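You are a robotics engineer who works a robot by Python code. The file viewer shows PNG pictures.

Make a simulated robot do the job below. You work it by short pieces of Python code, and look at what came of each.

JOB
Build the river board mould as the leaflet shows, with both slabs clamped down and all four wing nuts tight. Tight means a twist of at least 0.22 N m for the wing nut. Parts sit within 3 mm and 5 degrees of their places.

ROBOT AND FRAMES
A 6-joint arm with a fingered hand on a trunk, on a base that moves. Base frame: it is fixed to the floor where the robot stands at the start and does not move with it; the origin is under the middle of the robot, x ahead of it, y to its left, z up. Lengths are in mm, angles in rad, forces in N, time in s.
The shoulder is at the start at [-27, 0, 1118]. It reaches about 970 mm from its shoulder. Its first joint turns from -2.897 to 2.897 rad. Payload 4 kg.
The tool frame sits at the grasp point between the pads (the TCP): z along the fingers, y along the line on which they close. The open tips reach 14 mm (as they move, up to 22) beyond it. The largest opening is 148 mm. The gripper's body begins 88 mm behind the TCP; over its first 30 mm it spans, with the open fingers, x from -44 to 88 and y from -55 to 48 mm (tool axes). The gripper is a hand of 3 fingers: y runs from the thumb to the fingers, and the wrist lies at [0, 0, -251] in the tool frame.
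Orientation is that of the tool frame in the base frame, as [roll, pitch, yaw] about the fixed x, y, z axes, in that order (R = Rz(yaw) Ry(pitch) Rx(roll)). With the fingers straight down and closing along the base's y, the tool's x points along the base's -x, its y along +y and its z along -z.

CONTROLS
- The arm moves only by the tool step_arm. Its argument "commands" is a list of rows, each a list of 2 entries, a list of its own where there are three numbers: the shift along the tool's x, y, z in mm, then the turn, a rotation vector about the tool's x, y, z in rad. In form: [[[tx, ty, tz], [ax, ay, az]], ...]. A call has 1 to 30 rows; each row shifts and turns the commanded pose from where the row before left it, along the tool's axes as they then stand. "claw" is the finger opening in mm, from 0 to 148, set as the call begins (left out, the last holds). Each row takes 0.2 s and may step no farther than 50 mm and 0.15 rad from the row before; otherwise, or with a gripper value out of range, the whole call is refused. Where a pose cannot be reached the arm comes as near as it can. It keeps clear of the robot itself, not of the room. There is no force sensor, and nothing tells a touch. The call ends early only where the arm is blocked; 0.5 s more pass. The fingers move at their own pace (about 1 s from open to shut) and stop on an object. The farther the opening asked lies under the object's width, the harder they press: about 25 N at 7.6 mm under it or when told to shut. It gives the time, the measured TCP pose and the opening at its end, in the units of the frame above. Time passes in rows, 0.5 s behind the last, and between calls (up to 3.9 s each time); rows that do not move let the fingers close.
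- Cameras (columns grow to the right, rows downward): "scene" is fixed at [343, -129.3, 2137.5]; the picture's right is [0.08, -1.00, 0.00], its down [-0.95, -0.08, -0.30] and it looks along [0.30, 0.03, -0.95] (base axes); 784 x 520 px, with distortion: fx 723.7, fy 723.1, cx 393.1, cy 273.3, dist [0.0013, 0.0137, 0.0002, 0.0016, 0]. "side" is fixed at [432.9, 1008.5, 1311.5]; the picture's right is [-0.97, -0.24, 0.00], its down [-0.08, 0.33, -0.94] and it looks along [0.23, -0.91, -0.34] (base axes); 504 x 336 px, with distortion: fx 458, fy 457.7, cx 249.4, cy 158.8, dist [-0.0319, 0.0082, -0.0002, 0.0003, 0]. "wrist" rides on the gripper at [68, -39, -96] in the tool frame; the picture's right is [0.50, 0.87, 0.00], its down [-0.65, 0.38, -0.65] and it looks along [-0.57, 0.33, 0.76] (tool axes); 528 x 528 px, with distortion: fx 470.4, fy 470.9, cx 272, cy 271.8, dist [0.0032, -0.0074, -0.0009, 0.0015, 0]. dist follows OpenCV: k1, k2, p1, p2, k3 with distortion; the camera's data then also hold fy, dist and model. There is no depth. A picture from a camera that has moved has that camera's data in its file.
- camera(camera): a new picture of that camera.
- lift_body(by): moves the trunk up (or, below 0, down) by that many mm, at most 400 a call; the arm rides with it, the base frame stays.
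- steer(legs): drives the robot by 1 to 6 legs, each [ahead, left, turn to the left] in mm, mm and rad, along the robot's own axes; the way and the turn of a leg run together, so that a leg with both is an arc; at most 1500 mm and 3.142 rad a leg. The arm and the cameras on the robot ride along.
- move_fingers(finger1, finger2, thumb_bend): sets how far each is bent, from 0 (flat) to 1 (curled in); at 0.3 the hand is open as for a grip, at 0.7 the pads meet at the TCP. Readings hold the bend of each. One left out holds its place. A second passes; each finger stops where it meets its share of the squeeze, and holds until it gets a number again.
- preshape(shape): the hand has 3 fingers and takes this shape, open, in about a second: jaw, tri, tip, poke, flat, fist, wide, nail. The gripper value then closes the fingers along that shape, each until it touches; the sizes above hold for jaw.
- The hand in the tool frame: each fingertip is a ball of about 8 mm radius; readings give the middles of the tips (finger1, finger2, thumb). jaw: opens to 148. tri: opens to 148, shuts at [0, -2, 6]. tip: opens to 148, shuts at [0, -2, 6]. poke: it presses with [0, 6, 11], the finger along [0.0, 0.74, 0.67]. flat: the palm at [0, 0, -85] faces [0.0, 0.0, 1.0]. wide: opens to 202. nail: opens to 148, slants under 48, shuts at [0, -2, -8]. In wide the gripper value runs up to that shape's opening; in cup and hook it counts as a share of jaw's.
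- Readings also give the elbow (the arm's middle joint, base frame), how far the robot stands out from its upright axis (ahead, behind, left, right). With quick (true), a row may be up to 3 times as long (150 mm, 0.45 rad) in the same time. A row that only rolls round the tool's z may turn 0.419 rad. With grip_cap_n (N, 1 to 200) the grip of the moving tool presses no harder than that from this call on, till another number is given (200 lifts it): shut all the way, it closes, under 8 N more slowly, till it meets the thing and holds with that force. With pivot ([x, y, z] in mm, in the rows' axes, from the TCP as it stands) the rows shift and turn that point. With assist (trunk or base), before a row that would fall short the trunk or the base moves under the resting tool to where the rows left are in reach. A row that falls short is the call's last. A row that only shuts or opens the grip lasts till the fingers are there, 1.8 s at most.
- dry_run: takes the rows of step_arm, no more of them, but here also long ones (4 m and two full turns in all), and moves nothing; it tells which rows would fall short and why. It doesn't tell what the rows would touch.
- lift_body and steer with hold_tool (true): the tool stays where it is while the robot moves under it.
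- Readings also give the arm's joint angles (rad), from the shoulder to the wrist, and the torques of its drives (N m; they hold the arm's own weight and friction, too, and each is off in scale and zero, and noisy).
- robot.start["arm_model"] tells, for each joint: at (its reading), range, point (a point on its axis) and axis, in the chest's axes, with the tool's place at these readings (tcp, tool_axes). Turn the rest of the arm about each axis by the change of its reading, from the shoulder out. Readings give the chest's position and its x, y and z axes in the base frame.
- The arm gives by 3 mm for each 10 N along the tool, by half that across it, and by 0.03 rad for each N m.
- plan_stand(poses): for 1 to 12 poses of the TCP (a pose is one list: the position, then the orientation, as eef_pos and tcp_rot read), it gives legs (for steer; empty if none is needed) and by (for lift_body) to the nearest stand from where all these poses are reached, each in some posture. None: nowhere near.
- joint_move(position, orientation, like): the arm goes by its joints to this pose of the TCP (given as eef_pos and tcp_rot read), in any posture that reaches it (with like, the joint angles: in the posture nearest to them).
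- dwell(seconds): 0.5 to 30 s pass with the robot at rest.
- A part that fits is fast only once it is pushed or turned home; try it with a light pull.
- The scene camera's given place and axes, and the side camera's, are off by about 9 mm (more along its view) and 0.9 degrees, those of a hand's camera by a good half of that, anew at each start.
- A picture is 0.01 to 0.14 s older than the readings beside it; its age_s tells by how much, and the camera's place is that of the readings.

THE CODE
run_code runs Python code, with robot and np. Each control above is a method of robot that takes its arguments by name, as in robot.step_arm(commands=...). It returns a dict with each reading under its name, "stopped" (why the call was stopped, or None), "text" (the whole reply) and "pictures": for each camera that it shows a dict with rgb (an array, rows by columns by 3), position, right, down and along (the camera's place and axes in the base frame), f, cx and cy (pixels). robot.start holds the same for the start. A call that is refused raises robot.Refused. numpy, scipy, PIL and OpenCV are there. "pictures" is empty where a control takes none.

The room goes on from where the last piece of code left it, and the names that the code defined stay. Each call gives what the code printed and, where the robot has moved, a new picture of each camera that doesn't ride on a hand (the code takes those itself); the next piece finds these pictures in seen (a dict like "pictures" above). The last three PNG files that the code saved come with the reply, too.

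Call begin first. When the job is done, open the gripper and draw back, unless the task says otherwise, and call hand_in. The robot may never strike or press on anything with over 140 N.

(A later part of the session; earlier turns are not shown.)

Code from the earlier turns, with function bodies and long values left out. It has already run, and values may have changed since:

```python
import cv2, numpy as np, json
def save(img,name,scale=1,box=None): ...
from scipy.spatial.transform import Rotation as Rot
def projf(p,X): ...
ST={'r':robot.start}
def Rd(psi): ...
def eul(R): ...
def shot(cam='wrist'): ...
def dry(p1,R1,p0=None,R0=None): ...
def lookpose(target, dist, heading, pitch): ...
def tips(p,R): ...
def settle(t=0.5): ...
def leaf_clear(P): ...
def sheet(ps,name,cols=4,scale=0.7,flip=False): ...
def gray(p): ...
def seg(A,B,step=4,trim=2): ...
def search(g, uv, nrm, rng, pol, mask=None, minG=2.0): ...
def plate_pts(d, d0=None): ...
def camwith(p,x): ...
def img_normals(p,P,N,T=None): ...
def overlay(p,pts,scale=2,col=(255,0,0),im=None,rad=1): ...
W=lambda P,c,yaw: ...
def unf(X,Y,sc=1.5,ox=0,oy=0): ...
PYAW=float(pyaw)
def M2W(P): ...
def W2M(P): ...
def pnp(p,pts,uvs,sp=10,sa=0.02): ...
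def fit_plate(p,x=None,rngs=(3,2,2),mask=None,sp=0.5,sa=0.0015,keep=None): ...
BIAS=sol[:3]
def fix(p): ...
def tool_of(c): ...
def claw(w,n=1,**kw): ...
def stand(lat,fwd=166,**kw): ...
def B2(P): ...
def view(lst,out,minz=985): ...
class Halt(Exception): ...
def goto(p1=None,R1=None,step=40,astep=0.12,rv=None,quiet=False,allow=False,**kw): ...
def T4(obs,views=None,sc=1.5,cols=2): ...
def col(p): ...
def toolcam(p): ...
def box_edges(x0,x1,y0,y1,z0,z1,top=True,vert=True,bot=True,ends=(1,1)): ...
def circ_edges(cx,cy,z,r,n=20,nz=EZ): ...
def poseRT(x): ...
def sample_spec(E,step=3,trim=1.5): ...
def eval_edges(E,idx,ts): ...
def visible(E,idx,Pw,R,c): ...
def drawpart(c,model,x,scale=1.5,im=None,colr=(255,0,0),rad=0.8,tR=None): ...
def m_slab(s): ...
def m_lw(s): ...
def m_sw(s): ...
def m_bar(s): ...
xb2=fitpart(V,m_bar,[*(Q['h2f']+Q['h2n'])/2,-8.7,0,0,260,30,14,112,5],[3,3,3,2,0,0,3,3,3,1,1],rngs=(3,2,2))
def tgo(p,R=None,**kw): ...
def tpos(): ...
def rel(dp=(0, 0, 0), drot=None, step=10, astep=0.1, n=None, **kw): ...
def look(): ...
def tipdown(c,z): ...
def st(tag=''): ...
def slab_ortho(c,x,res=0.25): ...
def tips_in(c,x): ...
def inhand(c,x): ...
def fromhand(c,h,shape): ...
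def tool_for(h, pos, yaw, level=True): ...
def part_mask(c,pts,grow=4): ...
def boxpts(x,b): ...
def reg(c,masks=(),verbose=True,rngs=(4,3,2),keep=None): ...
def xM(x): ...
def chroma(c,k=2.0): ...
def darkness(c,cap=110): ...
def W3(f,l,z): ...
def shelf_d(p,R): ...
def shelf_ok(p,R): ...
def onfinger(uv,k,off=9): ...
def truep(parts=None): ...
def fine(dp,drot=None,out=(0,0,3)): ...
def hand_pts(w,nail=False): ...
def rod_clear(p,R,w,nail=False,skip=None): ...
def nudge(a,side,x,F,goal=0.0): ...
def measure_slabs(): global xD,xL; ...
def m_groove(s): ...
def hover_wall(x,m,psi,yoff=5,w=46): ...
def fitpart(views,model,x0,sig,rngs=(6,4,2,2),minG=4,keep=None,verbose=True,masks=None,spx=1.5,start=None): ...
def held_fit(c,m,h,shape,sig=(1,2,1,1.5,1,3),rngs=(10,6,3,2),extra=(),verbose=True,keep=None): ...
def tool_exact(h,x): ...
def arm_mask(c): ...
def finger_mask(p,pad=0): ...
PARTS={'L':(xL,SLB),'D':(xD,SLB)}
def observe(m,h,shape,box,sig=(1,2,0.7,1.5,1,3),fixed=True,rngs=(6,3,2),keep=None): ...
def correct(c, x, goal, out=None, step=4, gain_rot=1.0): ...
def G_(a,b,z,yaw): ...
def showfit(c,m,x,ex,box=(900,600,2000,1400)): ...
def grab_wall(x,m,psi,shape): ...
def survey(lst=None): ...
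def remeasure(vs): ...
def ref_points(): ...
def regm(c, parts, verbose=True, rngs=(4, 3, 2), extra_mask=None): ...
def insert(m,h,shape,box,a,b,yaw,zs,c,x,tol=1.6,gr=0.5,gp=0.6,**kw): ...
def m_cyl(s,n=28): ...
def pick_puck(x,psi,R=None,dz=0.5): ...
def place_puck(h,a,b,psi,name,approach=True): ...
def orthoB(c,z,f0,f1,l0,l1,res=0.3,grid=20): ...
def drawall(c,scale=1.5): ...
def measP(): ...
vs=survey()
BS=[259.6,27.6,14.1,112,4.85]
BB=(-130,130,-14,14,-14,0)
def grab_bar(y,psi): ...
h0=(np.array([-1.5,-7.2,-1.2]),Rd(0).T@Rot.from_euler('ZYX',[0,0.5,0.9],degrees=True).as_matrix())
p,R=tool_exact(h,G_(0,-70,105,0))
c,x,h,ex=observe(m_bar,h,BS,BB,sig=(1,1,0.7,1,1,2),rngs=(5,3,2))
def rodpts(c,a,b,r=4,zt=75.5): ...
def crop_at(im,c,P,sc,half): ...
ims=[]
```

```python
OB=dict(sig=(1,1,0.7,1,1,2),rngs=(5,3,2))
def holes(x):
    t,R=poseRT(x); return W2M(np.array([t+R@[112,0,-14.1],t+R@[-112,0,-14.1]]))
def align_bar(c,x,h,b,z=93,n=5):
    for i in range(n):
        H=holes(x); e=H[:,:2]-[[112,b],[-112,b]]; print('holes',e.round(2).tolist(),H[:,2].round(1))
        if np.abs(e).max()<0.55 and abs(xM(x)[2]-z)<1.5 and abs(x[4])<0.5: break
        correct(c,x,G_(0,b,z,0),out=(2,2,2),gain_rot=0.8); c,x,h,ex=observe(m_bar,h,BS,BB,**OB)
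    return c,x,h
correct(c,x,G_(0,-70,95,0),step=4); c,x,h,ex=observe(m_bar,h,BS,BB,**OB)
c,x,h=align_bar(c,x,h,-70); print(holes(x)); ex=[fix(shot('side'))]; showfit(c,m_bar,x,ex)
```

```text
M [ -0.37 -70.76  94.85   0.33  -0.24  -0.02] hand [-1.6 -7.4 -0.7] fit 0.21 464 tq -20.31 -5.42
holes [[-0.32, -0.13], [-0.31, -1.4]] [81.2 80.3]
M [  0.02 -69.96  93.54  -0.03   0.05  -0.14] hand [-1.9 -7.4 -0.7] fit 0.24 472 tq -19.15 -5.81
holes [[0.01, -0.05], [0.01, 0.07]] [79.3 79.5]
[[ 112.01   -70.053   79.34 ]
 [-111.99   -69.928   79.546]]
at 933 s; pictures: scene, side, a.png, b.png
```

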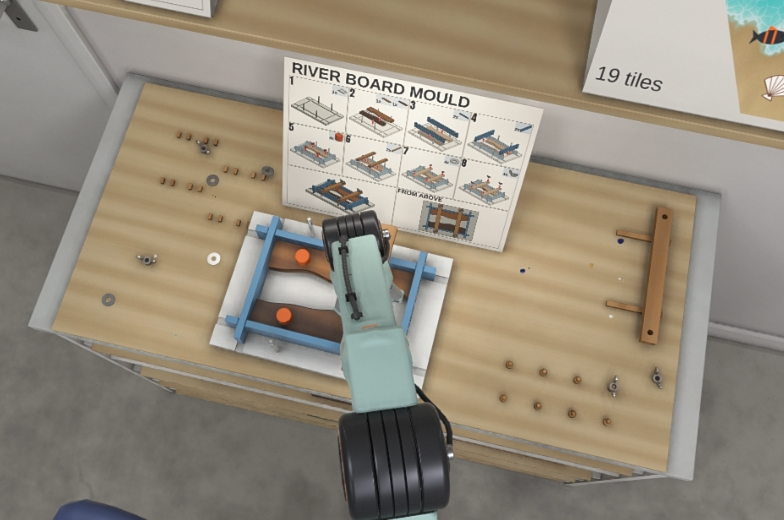

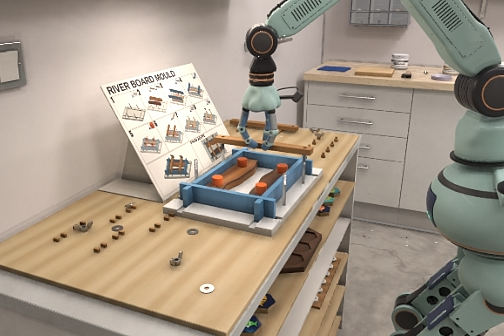

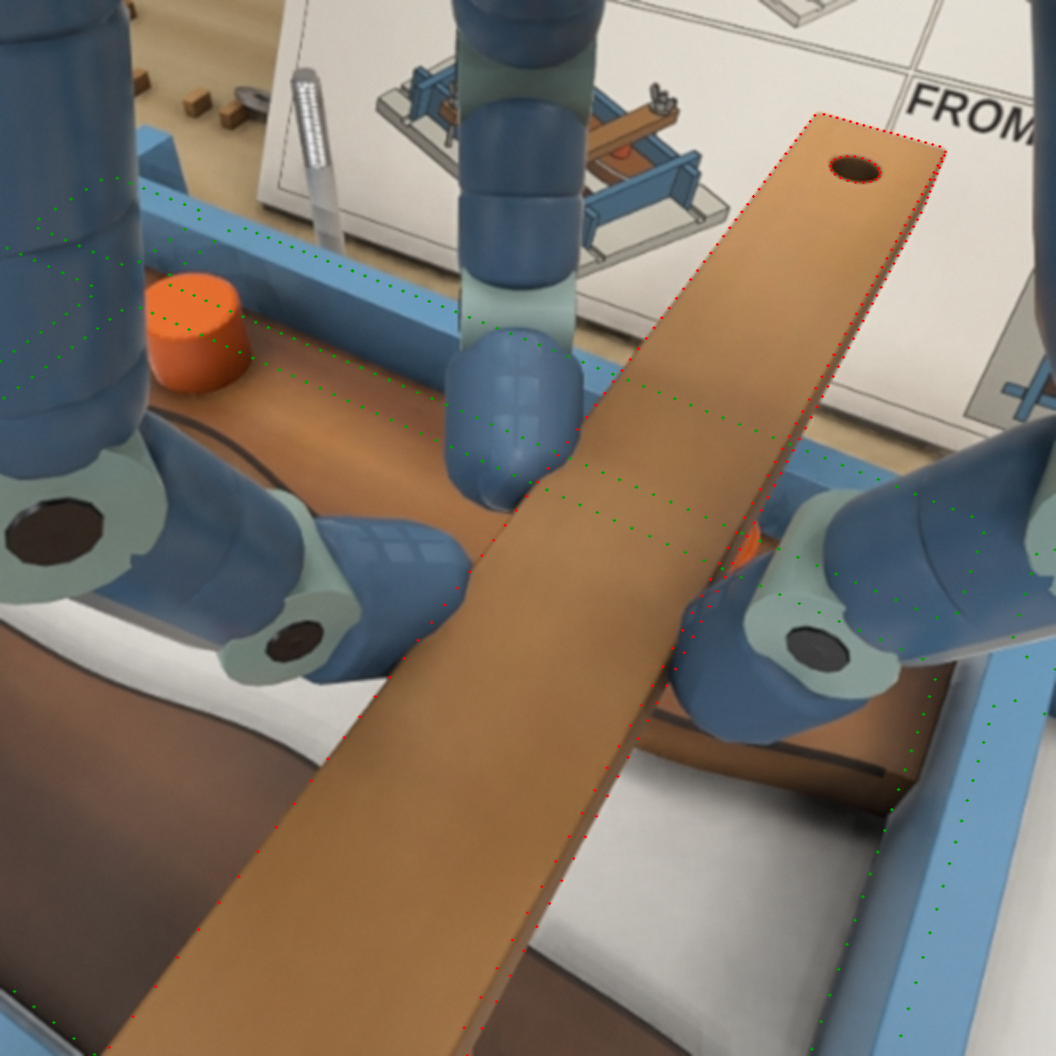

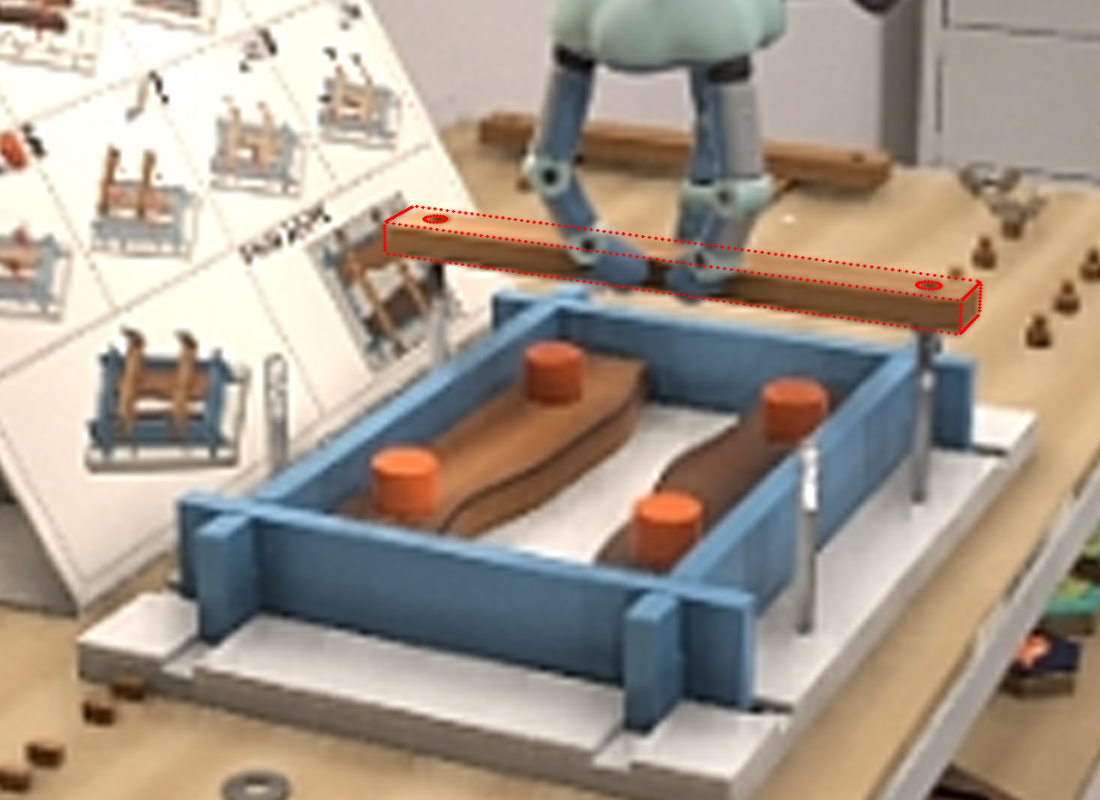

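```python
ok,c,x,h,ex=insert(m_bar,h,BS,BB,0,-70,0,[90.5,88,85,80,73],c,x,**OB); print(ok,holes(x)); showfit(c,m_bar,x,ex)
```

```text
M [  0.1  -69.87  89.91   0.     0.04  -0.09] hand [-1.9 -7.3 -0.6] fit 0.23 474 tq -19.92 -5.4
M [  0.39 -70.09  88.32  -0.04   0.11  -0.03] hand [-1.6 -7.4 -0.9] fit 0.15 479 tq -20.26 -5.13
M [ -0.75 -69.92  85.37   0.11   1.02   0.15] hand [-1.5 -7.3 -0.7] fit 0.25 481 tq -19.9 -5.24
M [ -0.49 -69.95  79.76   0.05   0.3    0.59] hand [-1.7 -7.4 -0.7] fit 0.25 478 tq -20.0 -5.37
M [ -0.07 -69.75  72.84   0.06   0.14   0.23] hand [-1.5 -7.4 -0.7] fit 0.28 467 tq -20.43 -5.42
True [[ 111.894  -69.574   58.465]
 [-112.105  -69.81    59.017]]
at 939 s; pictures: scene, side, a.png, b.png
```

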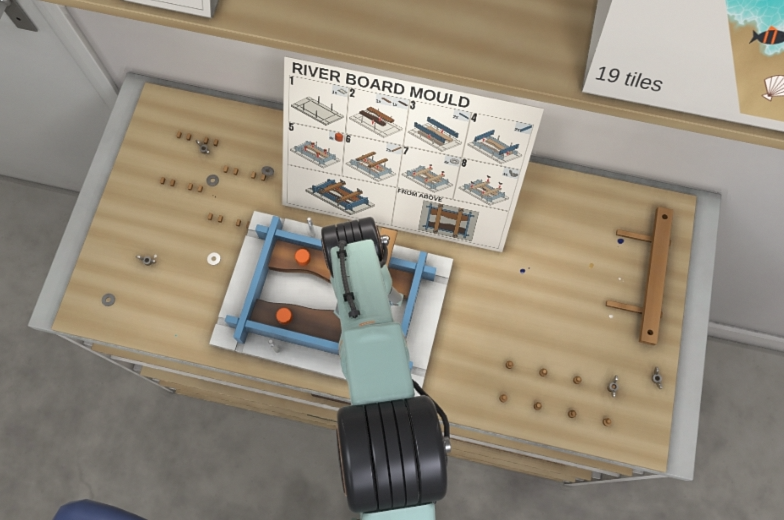

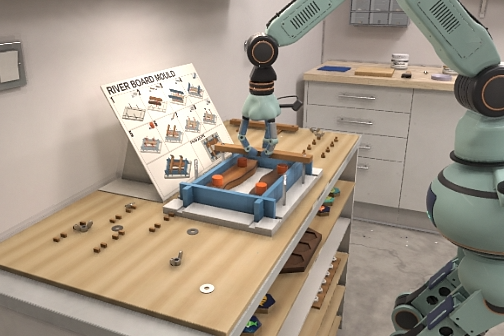

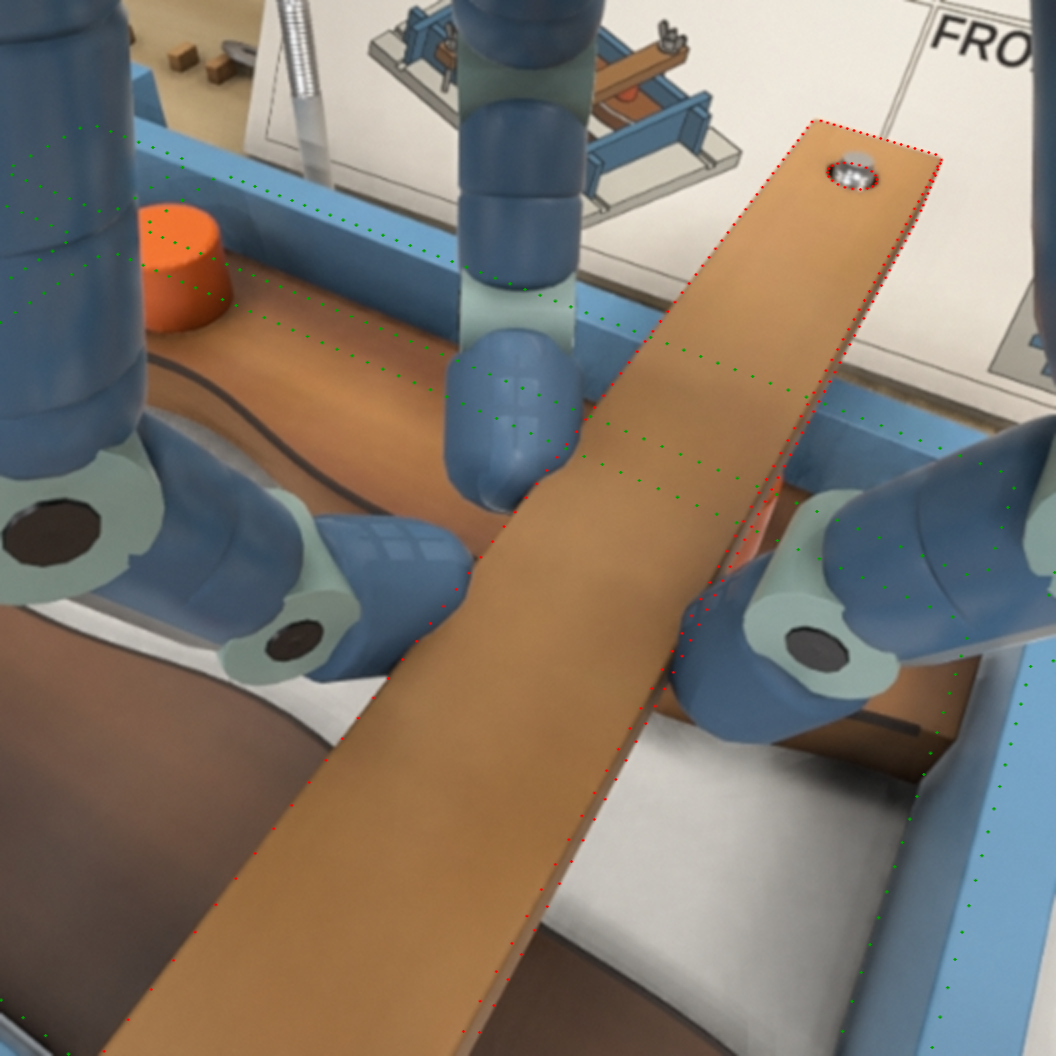

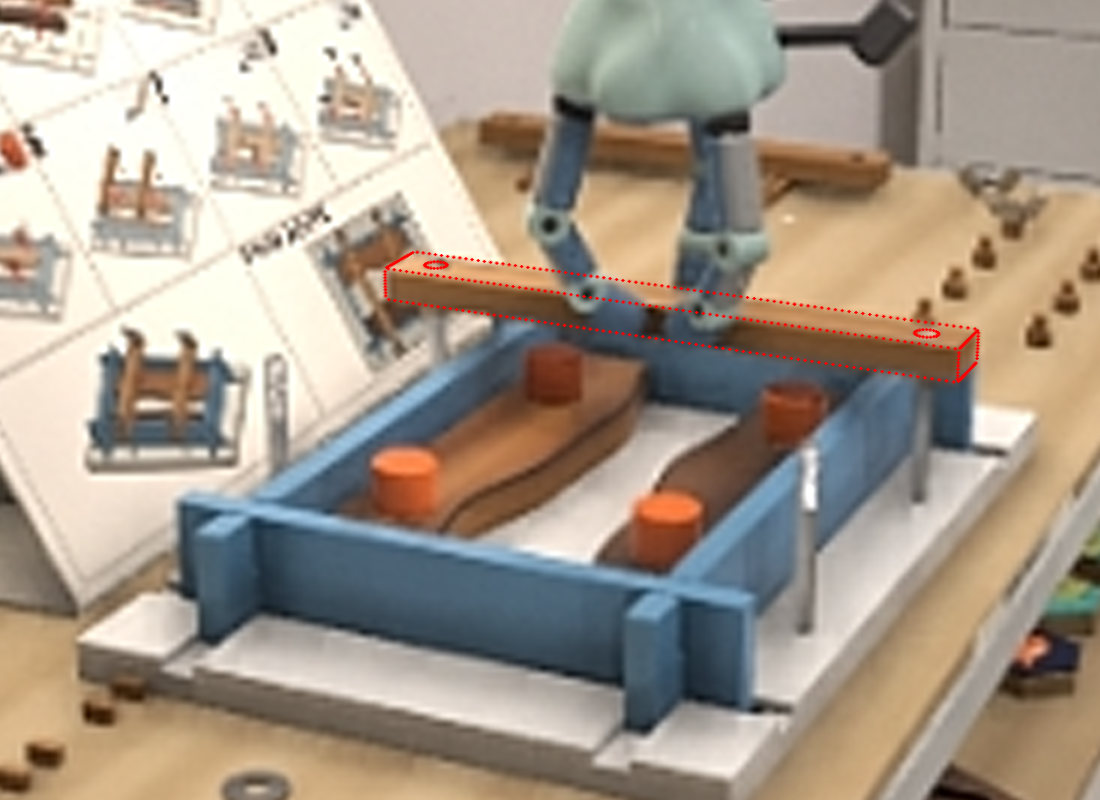

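```python
ok,c,x,h,ex=insert(m_bar,h,BS,BB,0,-70,0,[65,58,54.6],c,x,**OB); print(ok,holes(x))
if ok:
    claw(42,1); claw(52,2); st(); rel((0,0,20),step=5); rel((0,0,30),step=10); c=look()
    x0=np.r_[G_(0,-70,54.3,0),BS]; c=regm(c,[(x0,BB)]); y=fitpart([c],m_bar,x0,[1,1,1,0.5,0.3,1]+[0]*5,rngs=(5,3,2)); print(xM(y)); PARTS['BR']=(y,BB)
    save(drawall(c,2)[::-1,::-1],'a.png')
```

```text
M [  0.4  -70.45  64.8   -0.02   0.24   0.2 ] hand [-1.5 -7.5 -0.7] fit 0.28 449 tq -20.72 -5.45
M [  0.93 -70.44  58.68   0.09  -0.13   0.03] hand [-1.2 -7.5 -0.9] fit 0.27 444 tq -20.72 -4.93
M [  0.05 -70.02  55.34   0.05  -0.11  -0.51] hand [-1.3 -7.5 -1.3] fit 0.32 463 tq -19.53 -4.5
True [[ 112.073  -70.05    41.459]
 [-111.927  -70.241   41.018]]
 p [676.716 -68.452 932.942] w 51.3 tips [[28.8, 16.5, 6.2], [-29.2, 16.8, 6.4], [-0.1, -33.2, 5.7]] tq [0.05, -19.75, 0.48, -5.32, -0.05, 0.09, 0.13]
reg [-0.08 -0.49 -0.28] med 0.13 78
fit [676.63 -76.25 934.77 -10.08  -0.09  -0.79 259.6   27.6   14.1  112.     4.85] med 0.19 px n [183] sd [0.69 0.13 0.45 0.06 0.22 0.47]
[  0.049 -69.633  55.348   0.036  -0.093  -0.788]
at 948 s; pictures: scene, side, a.png
```

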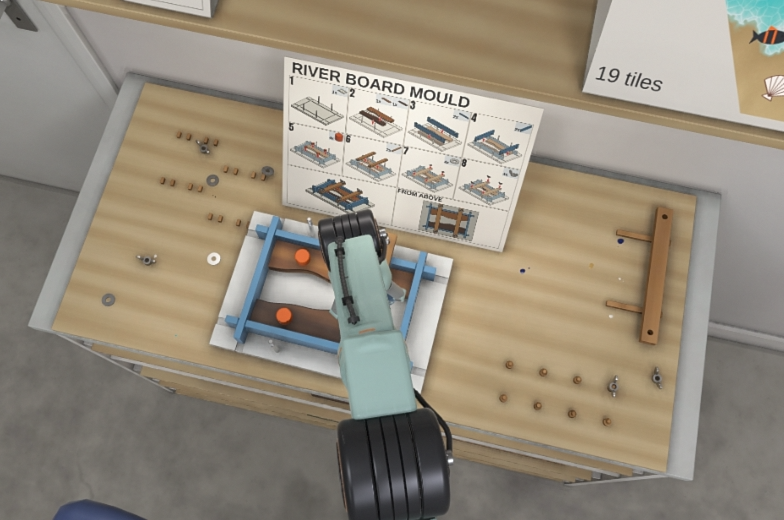

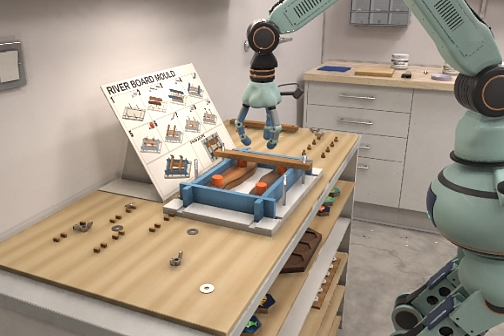

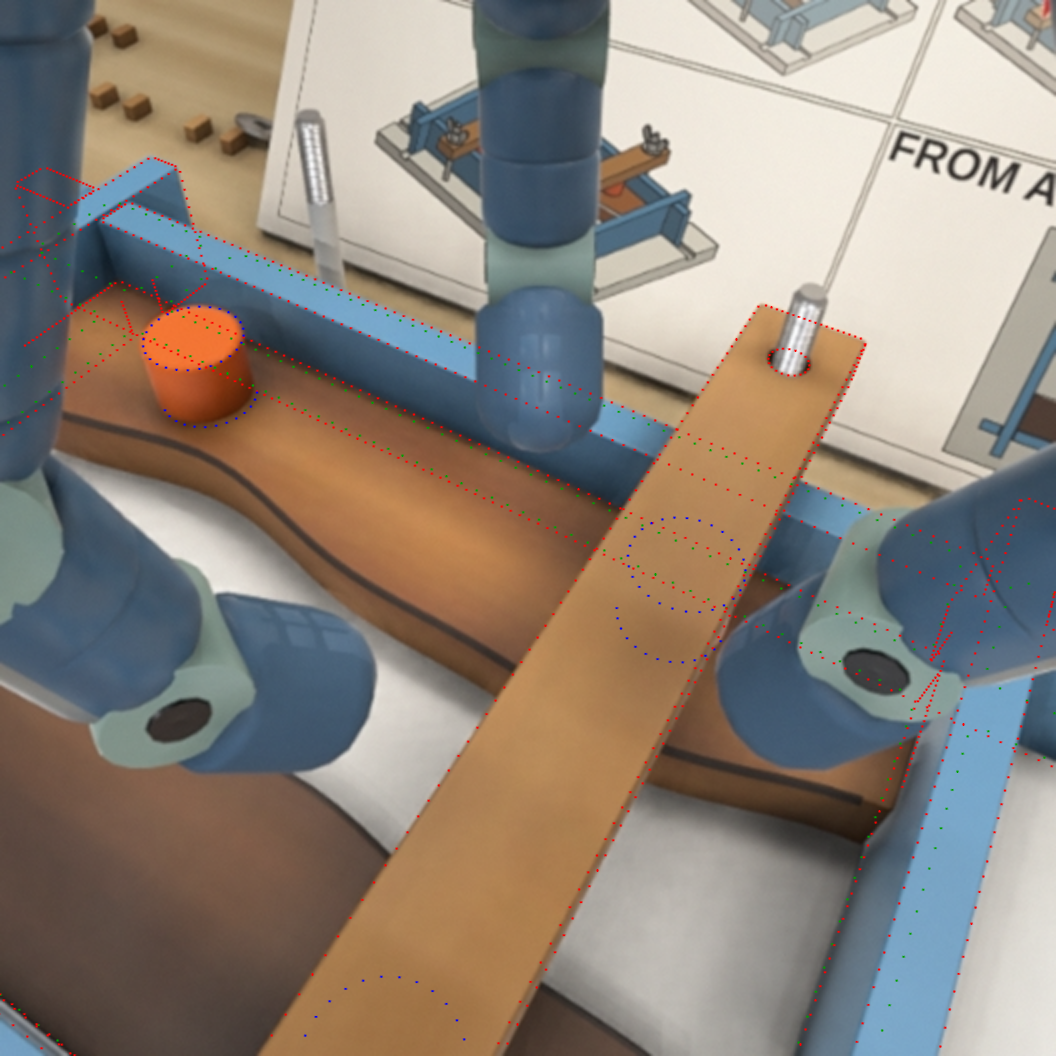

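```python
tgo(np.r_[tpos()[:2],1005],step=20); tgo(W3(660,-180,1005),Rd(-8.6))
stand(-440,200)
x=np.r_[xb2[:6],BS]; t,R=poseRT(x); Rt=Rd(x[3]); G=t+Rt@[0,8.5,0]
print(dry(G+[0,0,60]-BIAS,Rt))
tgo(np.r_[tpos()[:2],980],step=20)
tgo(G+[0,0,70],Rt); c=look()
y=fitpart([c],m_bar,x,[2,2,0,1,0,0]+[0]*5,rngs=(8,4,3,2)); print(inhand(c,y)[0])
cg,xg,h=grab_bar(y,y[3]); print(h[0])
rel((0,0,5),step=2); settle(1.5); c=look(); st(); x,h=held_fit(c,m_bar,h,BS,sig=(1,1,0.7,1,1,3),rngs=(6,3,2))
save(drawpart(c,m_bar,x)[::-1,::-1],'b.png')
```

```text
stand: fwd 198 lat -442 head -0.136
every row is in reach
fingertips at the last pose, as now bent (base frame): [[757.0, -554.0, 941.0], [814.0, -563.0, 941.0], [778.0, -609.0, 941.0]]
fit [ 783.25 -583.76  885.51   -8.72    0.      0.    259.6    27.6    14.1   112.      4.85] med 0.15 px n [128] sd [0.21 0.09 0.07]
[-1.323 -7.733 68.982]
fit [ 782.79 -584.52  885.51   -8.74    0.      0.    259.6    27.6    14.1   112.      4.85] med 0.24 px n [185] sd [0.21 0.06 0.05]
in hand [ 1.426 -8.715 21.291]
 p [ 784.216 -576.152  884.842] w 51.3 tips [[28.8, 16.5, 6.2], [-29.2, 16.8, 6.4], [-0.1, -33.2, 5.7]] tq [0.35, -26.61, 0.01, -6.06, -0.09, -0.06, 0.11]
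 p [ 784.316 -576.052  884.942] w 40.9 tips [[24.9, 14.4, 5.0], [-25.1, 14.1, 6.6], [1.4, -31.0, 5.8]] tq [0.32, -26.39, 0.01, -5.73, 0.03, 0.0, 0.06]
 p [ 784.416 -575.952  884.942] w 35.7 tips [[14.4, 13.5, 3.6], [-14.5, 14.0, 3.4], [-0.2, -27.8, 6.7]] tq [1.25, -26.82, 0.14, -5.87, 0.05, 0.01, 0.01]
 p [ 784.316 -576.152  885.142] w 32.4 tips [[9.3, 12.1, 0.2], [-9.4, 12.2, 1.7], [-0.5, -26.8, 6.0]] tq [0.44, -26.8, 0.1, -5.69, -0.02, 0.15, 0.12]
fit [ 783.7  -583.12  885.73   -8.78   -0.09   -0.51  259.6    27.6    14.1   112.      4.85] med 0.19 px n [165] sd [0.59 0.1  0.22 0.05 0.14 0.43]
[ 0.014 -7.167 -1.22 ]
 p [ 784.416 -576.252  888.542] w 32.9 tips [[14.6, 13.5, 4.6], [-14.9, 12.5, 4.0], [0.0, -26.4, 7.0]] tq [0.76, -27.31, 0.38, -5.92, 0.0, 0.06, 0.09]
hand [-0.08 -7.51 -0.87] ypr [-8.65 -0.3   0.61] pos [ 783.6 -583.6  889.5] fit 0.14 166 tips [[14.6, 13.5, 4.6], [-14.9, 12.5, 4.0], [0.0, -26.4, 7.0]]
at 967 s; pictures: scene, side, a.png, b.png
```

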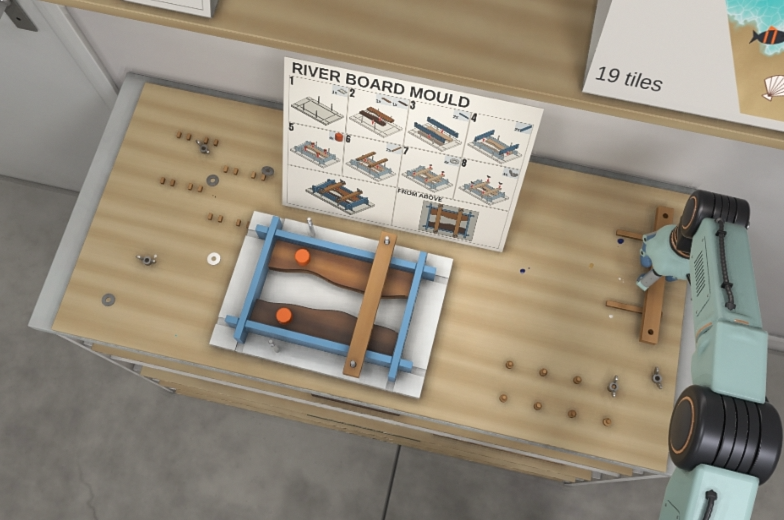

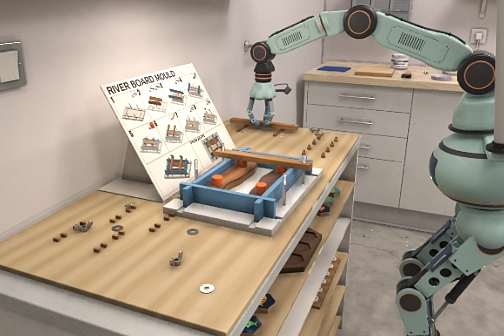

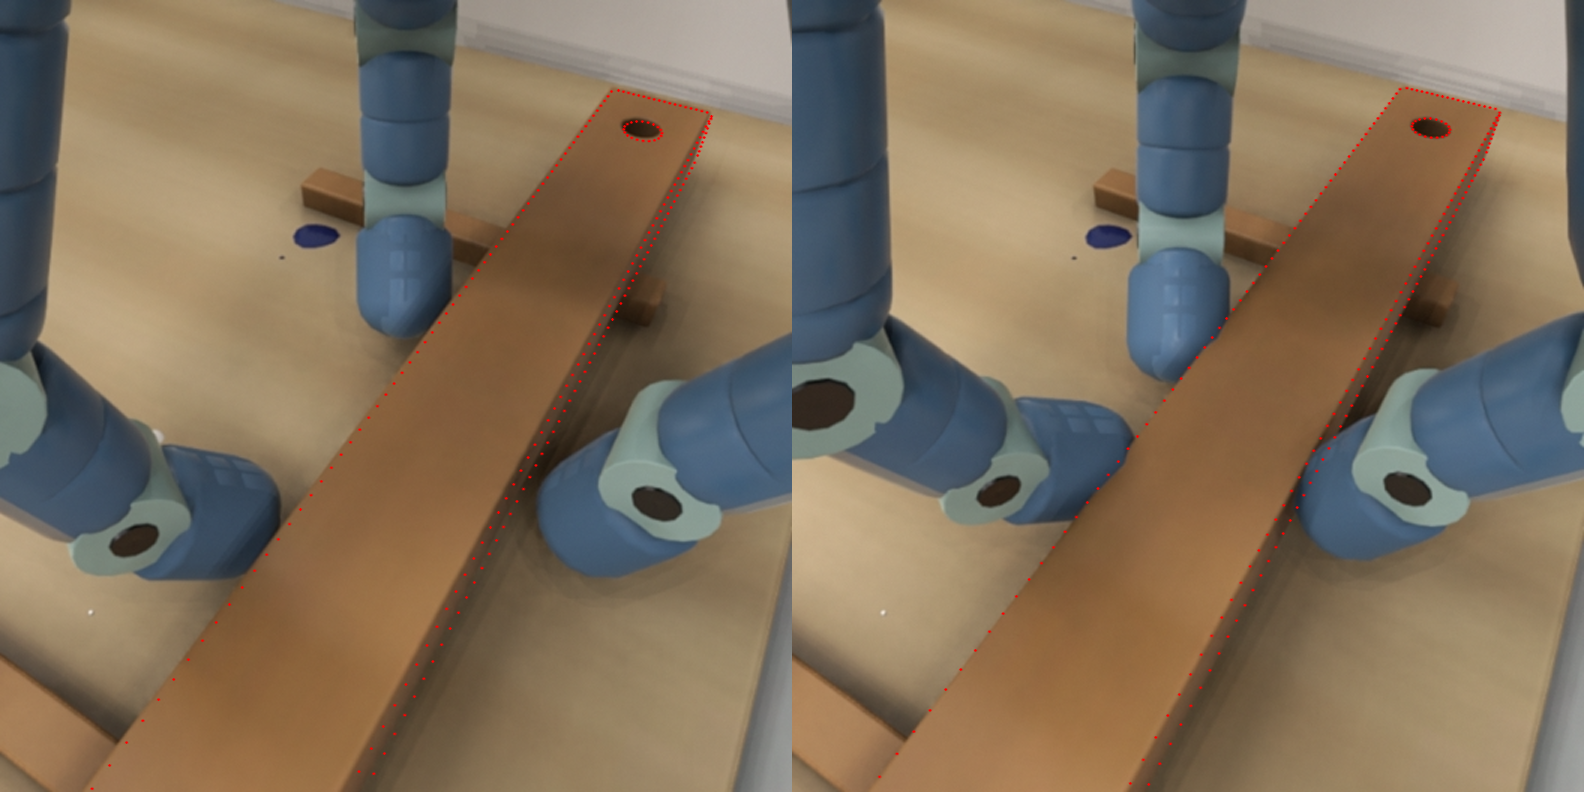

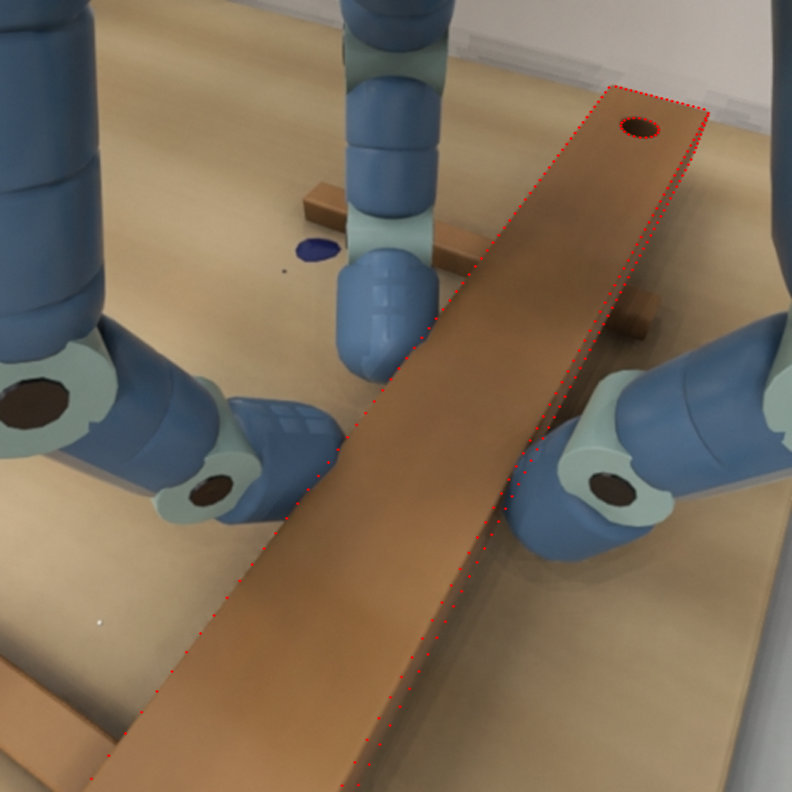

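```python
def chk(h,tol=1.5):
    c=look(); x,h2=held_fit(c,m_bar,h,BS,**OB)
    if np.linalg.norm(h2[0]-h[0])>tol or abs(x[4])>3 or ST['fit'][1]<100: save(drawpart(c,m_bar,x)[::-1,::-1],'a.png'); raise Halt('slip')
    return c,x,h2
for k in range(2):
    rel((0,0,14),step=14); rel((0,0,-12),step=12)
c,x,h=chk(h); rel((0,0,35),step=8); c,x,h=chk(h)
tgo(W3(800,-400,940),step=15); c,x,h=chk(h)
tgo(W3(670,-330,1000),step=15); c,x,h=chk(h)
stand(-100,200); c,x,h=chk(h)
p,R=tool_exact(h,G_(0,70,120,0)); tgo(p,R,step=15)
c,x,h,ex=observe(m_bar,h,BS,BB,**OB); st()
showfit(c,m_bar,x,ex)
```

```text
hand [-0.17 -7.37 -0.92] ypr [-9.17  0.68  0.71] pos [ 783.6 -584.2  895.7] fit 0.15 164 tips [[13.4, 12.3, 3.1], [-15.1, 11.8, 3.8], [-0.4, -27.1, 6.8]]
hand [-0.48 -7.09 -0.91] ypr [-9.1  -0.09  0.82] pos [ 783.3 -583.7  929.3] fit 0.10 187 tips [[14.6, 12.9, 3.3], [-13.9, 13.1, 3.3], [0.1, -26.9, 6.6]]
hand [-0.65 -7.05 -0.83] ypr [-9.13 -0.07  0.73] pos [ 737.  -513.3  942. ] fit 0.09 192 tips [[14.6, 12.9, 3.3], [-13.9, 13.1, 3.3], [0.1, -26.9, 6.6]]
hand [-0.38 -6.93  0.13] ypr [-8.51  0.01 -2.23] pos [ 618.1 -426.6  999.9] fit 0.09 197 tips [[16.9, 13.1, 4.9], [-17.6, 12.5, 5.0], [-0.7, -26.6, 7.0]]
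stand: fwd 205 lat -97 head -0.142
hand [-0.33 -7.15 -0.13] ypr [-8.83 -0.36 -0.58] pos [ 666.9  -88.5 1000.2] fit 0.09 196 tips [[17.3, 12.6, 5.0], [-15.8, 12.8, 4.0], [-0.7, -27.3, 5.9]]
M [ -0.57  68.87 120.12   0.36   0.47   0.41] hand [-0.2 -7.1  0.6] fit 0.30 521 tq -21.31 -6.33
 p [ 701.516   67.048 1000.142] w 33.3 tips [[17.3, 12.6, 5.0], [-15.9, 12.8, 5.0], [-0.7, -27.3, 5.9]] tq [-0.1, -21.31, 0.4, -6.33, 0.02, 0.08, 0.11]
at 985 s; pictures: scene, side, a.png, b.png
```

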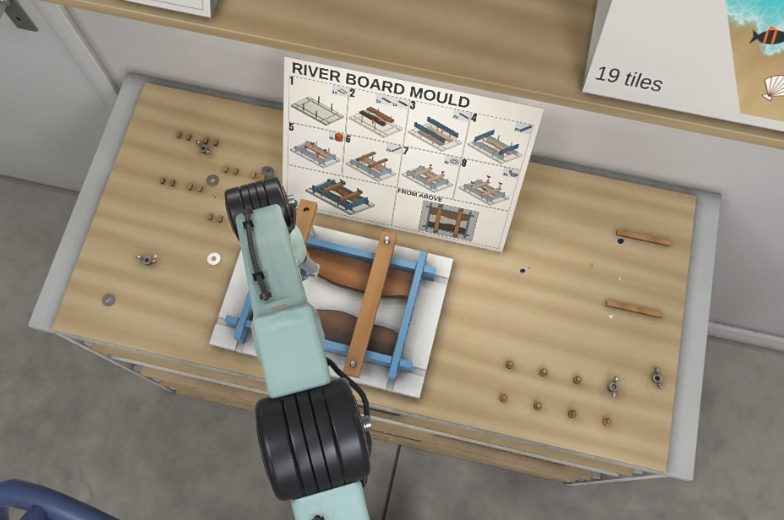

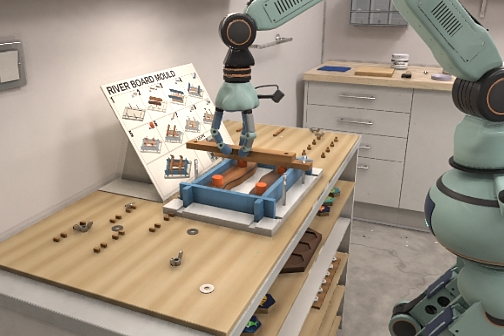

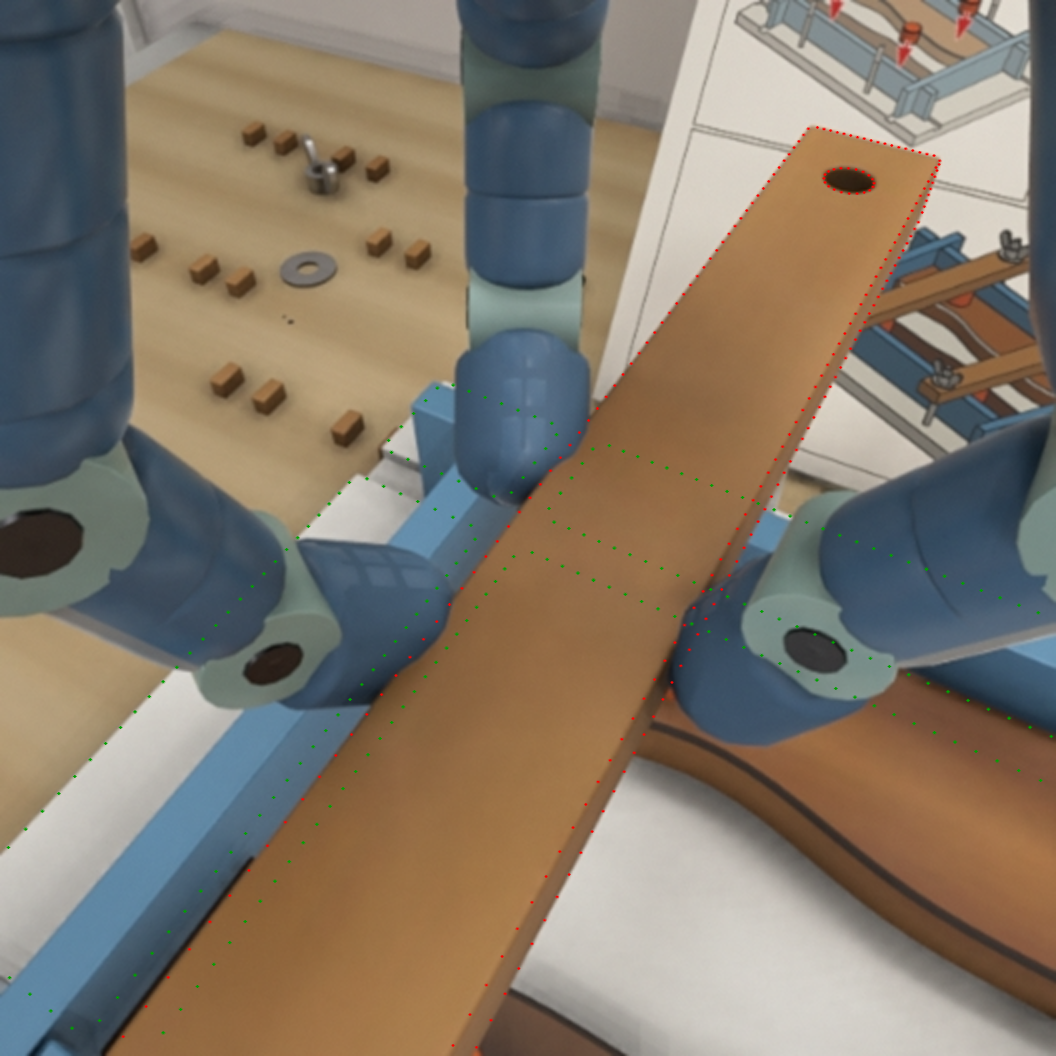

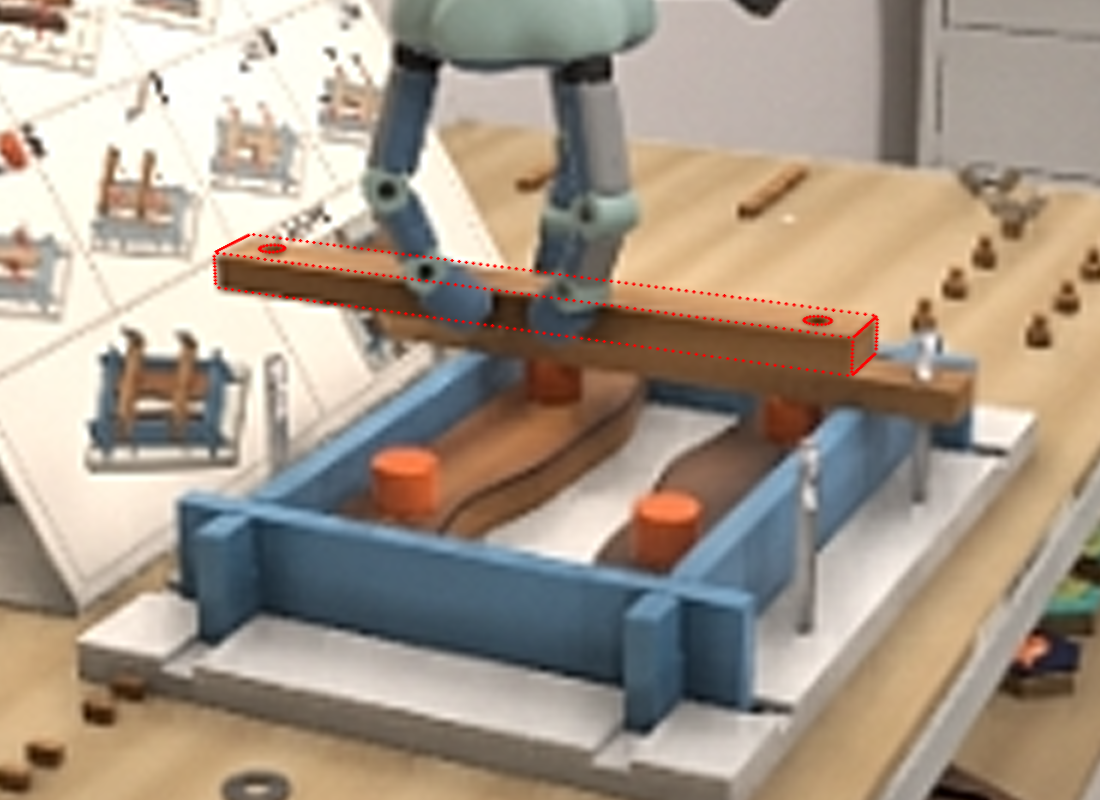

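```python
correct(c,x,G_(0,70,95,0),step=6); c,x,h,ex=observe(m_bar,h,BS,BB,**OB)
c,x,h=align_bar(c,x,h,70); H=holes(x); print(H)
if np.abs(H[:,:2]-[[112,70],[-112,70]]).max()<0.8:
    ok,c,x,h,ex=insert(m_bar,h,BS,BB,0,70,0,[90.5,88,85,80,73],c,x,**OB); print(ok,holes(x))
showfit(c,m_bar,x,ex)
```

```text
M [ 0.33 69.77 95.02 -0.52 -0.17 -0.26] hand [-0.4 -7.1  0.4] fit 0.30 556 tq -22.03 -5.74
holes [[0.36, -1.31], [0.37, 0.72]] [81.3 80.6]
M [ 0.56 70.88 93.21  0.21 -0.2   0.07] hand [ 0.2 -7.3 -0.1] fit 0.17 549 tq -21.39 -5.43
holes [[0.61, 1.32], [0.61, 0.49]] [79.5 78.7]
M [-0.22 69.69 92.76  0.26 -0.2   0.09] hand [ 0.1 -7.3 -0.1] fit 0.19 548 tq -21.1 -5.91
holes [[-0.18, 0.22], [-0.17, -0.79]] [79.  78.3]
M [-0.5  69.5  93.26 -0.26  0.22 -0.06] hand [-0.3 -7.2  0.2] fit 0.27 547 tq -21.79 -5.97
holes [[-0.56, -1.02], [-0.55, -0.01]] [78.7 79.6]
M [-0.1  71.21 93.3   0.04 -0.03 -0.07] hand [-0.3 -7.2  0.3] fit 0.29 548 tq -21.58 -5.66
holes [[-0.1, 1.28], [-0.1, 1.11]] [79.3 79.1]
M [ 0.27 69.47 92.92  0.02  0.02  0.04] hand [-0.  -7.3  0.1] fit 0.20 551 tq -21.21 -6.05
[[ 112.263   69.527   78.789]
 [-111.737   69.431   78.86 ]]
M [ 0.32 69.48 90.71  0.08 -0.03  0.03] hand [ 0.  -7.3  0.1] fit 0.20 529 tq -21.75 -6.01
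M [ 0.41 70.01 87.62  0.06 -0.01  0.09] hand [ 0.1 -7.3 -0. ] fit 0.16 551 tq -21.62 -6.0
M [-0.35 69.56 84.89  0.03 -0.06  0.03] hand [-0.6 -7.2  0.5] fit 0.27 550 tq -21.65 -4.95
M [-0.16 69.9  79.55  0.09  0.04  0.02] hand [-0.3 -7.3  0.2] fit 0.20 552 tq -21.49 -5.7
M [-0.19 70.18 73.66  0.07  0.04  0.02] hand [ 0.2 -7.3 -0.2] fit 0.17 533 tq -21.77 -5.64
True [[ 111.801   70.315   59.485]
 [-112.199   70.049   59.637]]
at 1000 s; pictures: scene, side, a.png, b.png
```

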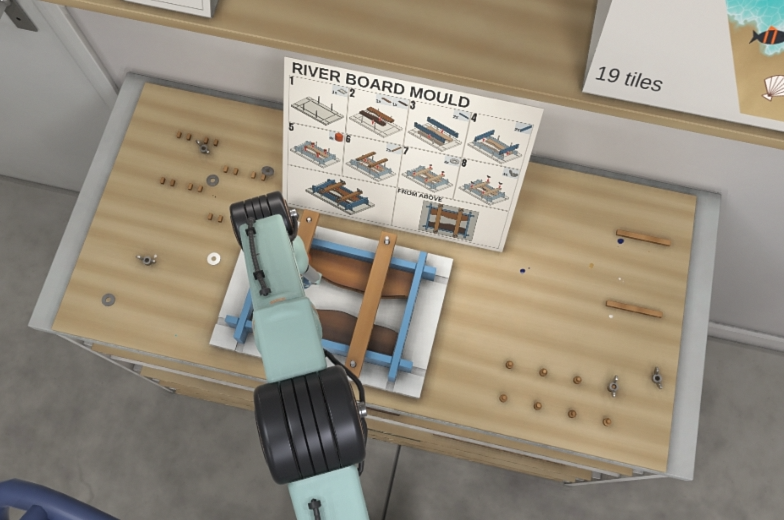

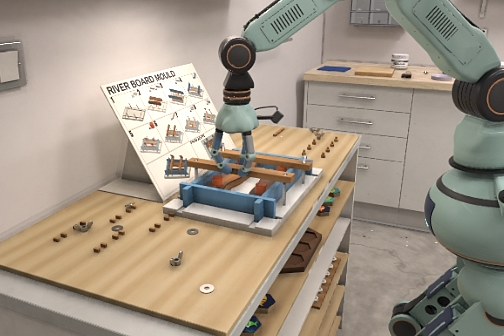

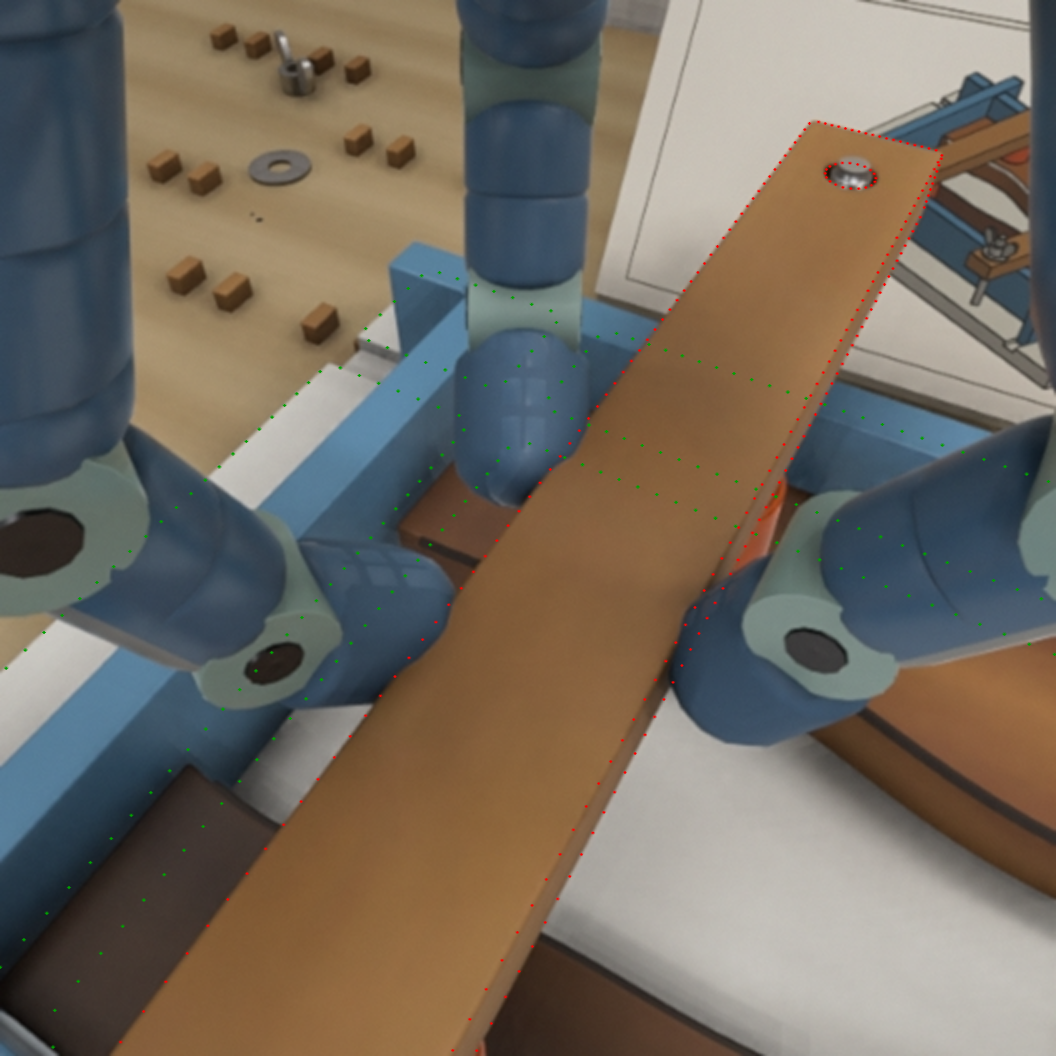

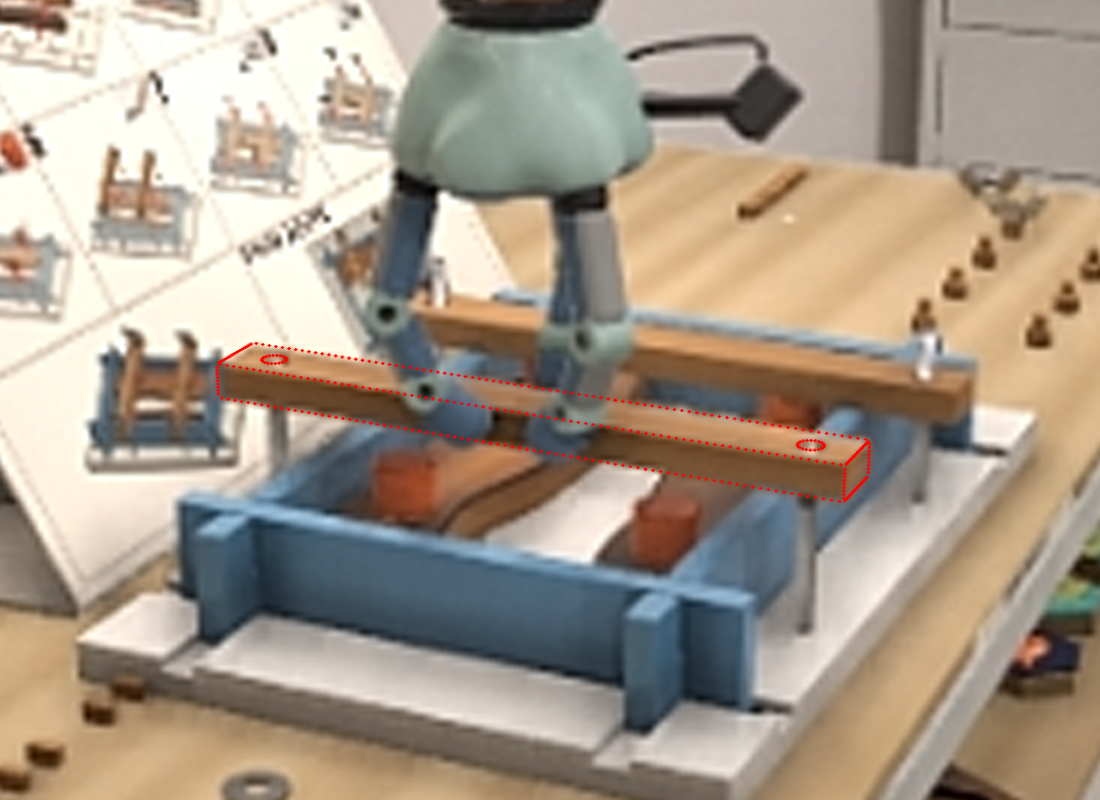

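```python
ok,c,x,h,ex=insert(m_bar,h,BS,BB,0,70,0,[65,58,54.6],c,x,**OB); print(ok,holes(x))
if ok:
    claw(42,1); claw(52,2); st(); rel((0,0,20),step=5); rel((0,0,30),step=10); tgo(np.r_[tpos()[:2],1005],step=20,claw=148)
    PARTS['BL']=(np.r_[G_(0,70,54.8,0),BS],BB)
    vs=survey([(M2W([0,0,30]),330,PYAW,60),(M2W([0,-30,30]),300,PYAW-90,55),(M2W([0,30,30]),300,PYAW+90,50)])
    for k in['BL','BR']:
        y=fitpart(vs,m_bar,PARTS[k][0],[1,1,1,0.5,0.3,1]+[0]*5,rngs=(5,3,2)); print(k,xM(y)); PARTS[k]=(y,BB)
    sheet([drawall(c,1.5) for c in vs],'a.png',3,0.75,True)
```

```text
M [-0.41 69.78 64.83  0.09 -0.07  0.11] hand [-0.3 -7.2  0.5] fit 0.31 531 tq -21.6 -5.97
M [ 0.07 70.12 57.86  0.06 -0.01  0.14] hand [-0.4 -7.2  0.3] fit 0.28 514 tq -22.05 -5.37
M [ 0.04 70.43 55.24  0.04 -0.08 -0.38] hand [-0.3 -7.2  0. ] fit 0.28 507 tq -21.3 -5.12
True [[ 112.061   70.412   41.3  ]
 [-111.939   70.254   40.98 ]]
 p [702.116  68.348 935.042] w 51.7 tips [[29.0, 16.8, 6.5], [-29.4, 16.6, 6.5], [-0.2, -33.6, 6.1]] tq [-0.77, -21.66, 0.25, -5.43, -0.01, 0.04, 0.08]
79.88332042296241 50 would fall short: row 6, 7, 8 (row 6: joint 6 at its end (1 is at the shoulder); short by 10.0 mm and 0.227 rad; another posture of the arm reaches the last pose; with assist the robot looks for a place from which the rows are in reach)
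reg [-0.13  0.26 -0.81] med 0.19 836
reg [0.47 0.02 0.31] med 0.19 585
fit [701.15  61.49 934.58  -9.8    0.02   0.52 259.6   27.6   14.1  112.     4.85] med 0.14 px n [360, 267] sd [0.11 0.05 0.13 0.03 0.09 0.34]
BL [-0.005 70.273 55.159  0.32   0.02   0.515]
fit [676.77 -76.54 934.68 -10.04  -0.1   -0.38 259.6   27.6   14.1  112.     4.85] med 0.14 px n [328, 331] sd [0.12 0.09 0.13 0.06 0.08 0.34]
BR [  0.233 -69.895  55.26    0.081  -0.097  -0.379]
at 1015 s; pictures: scene, side, a.png
```

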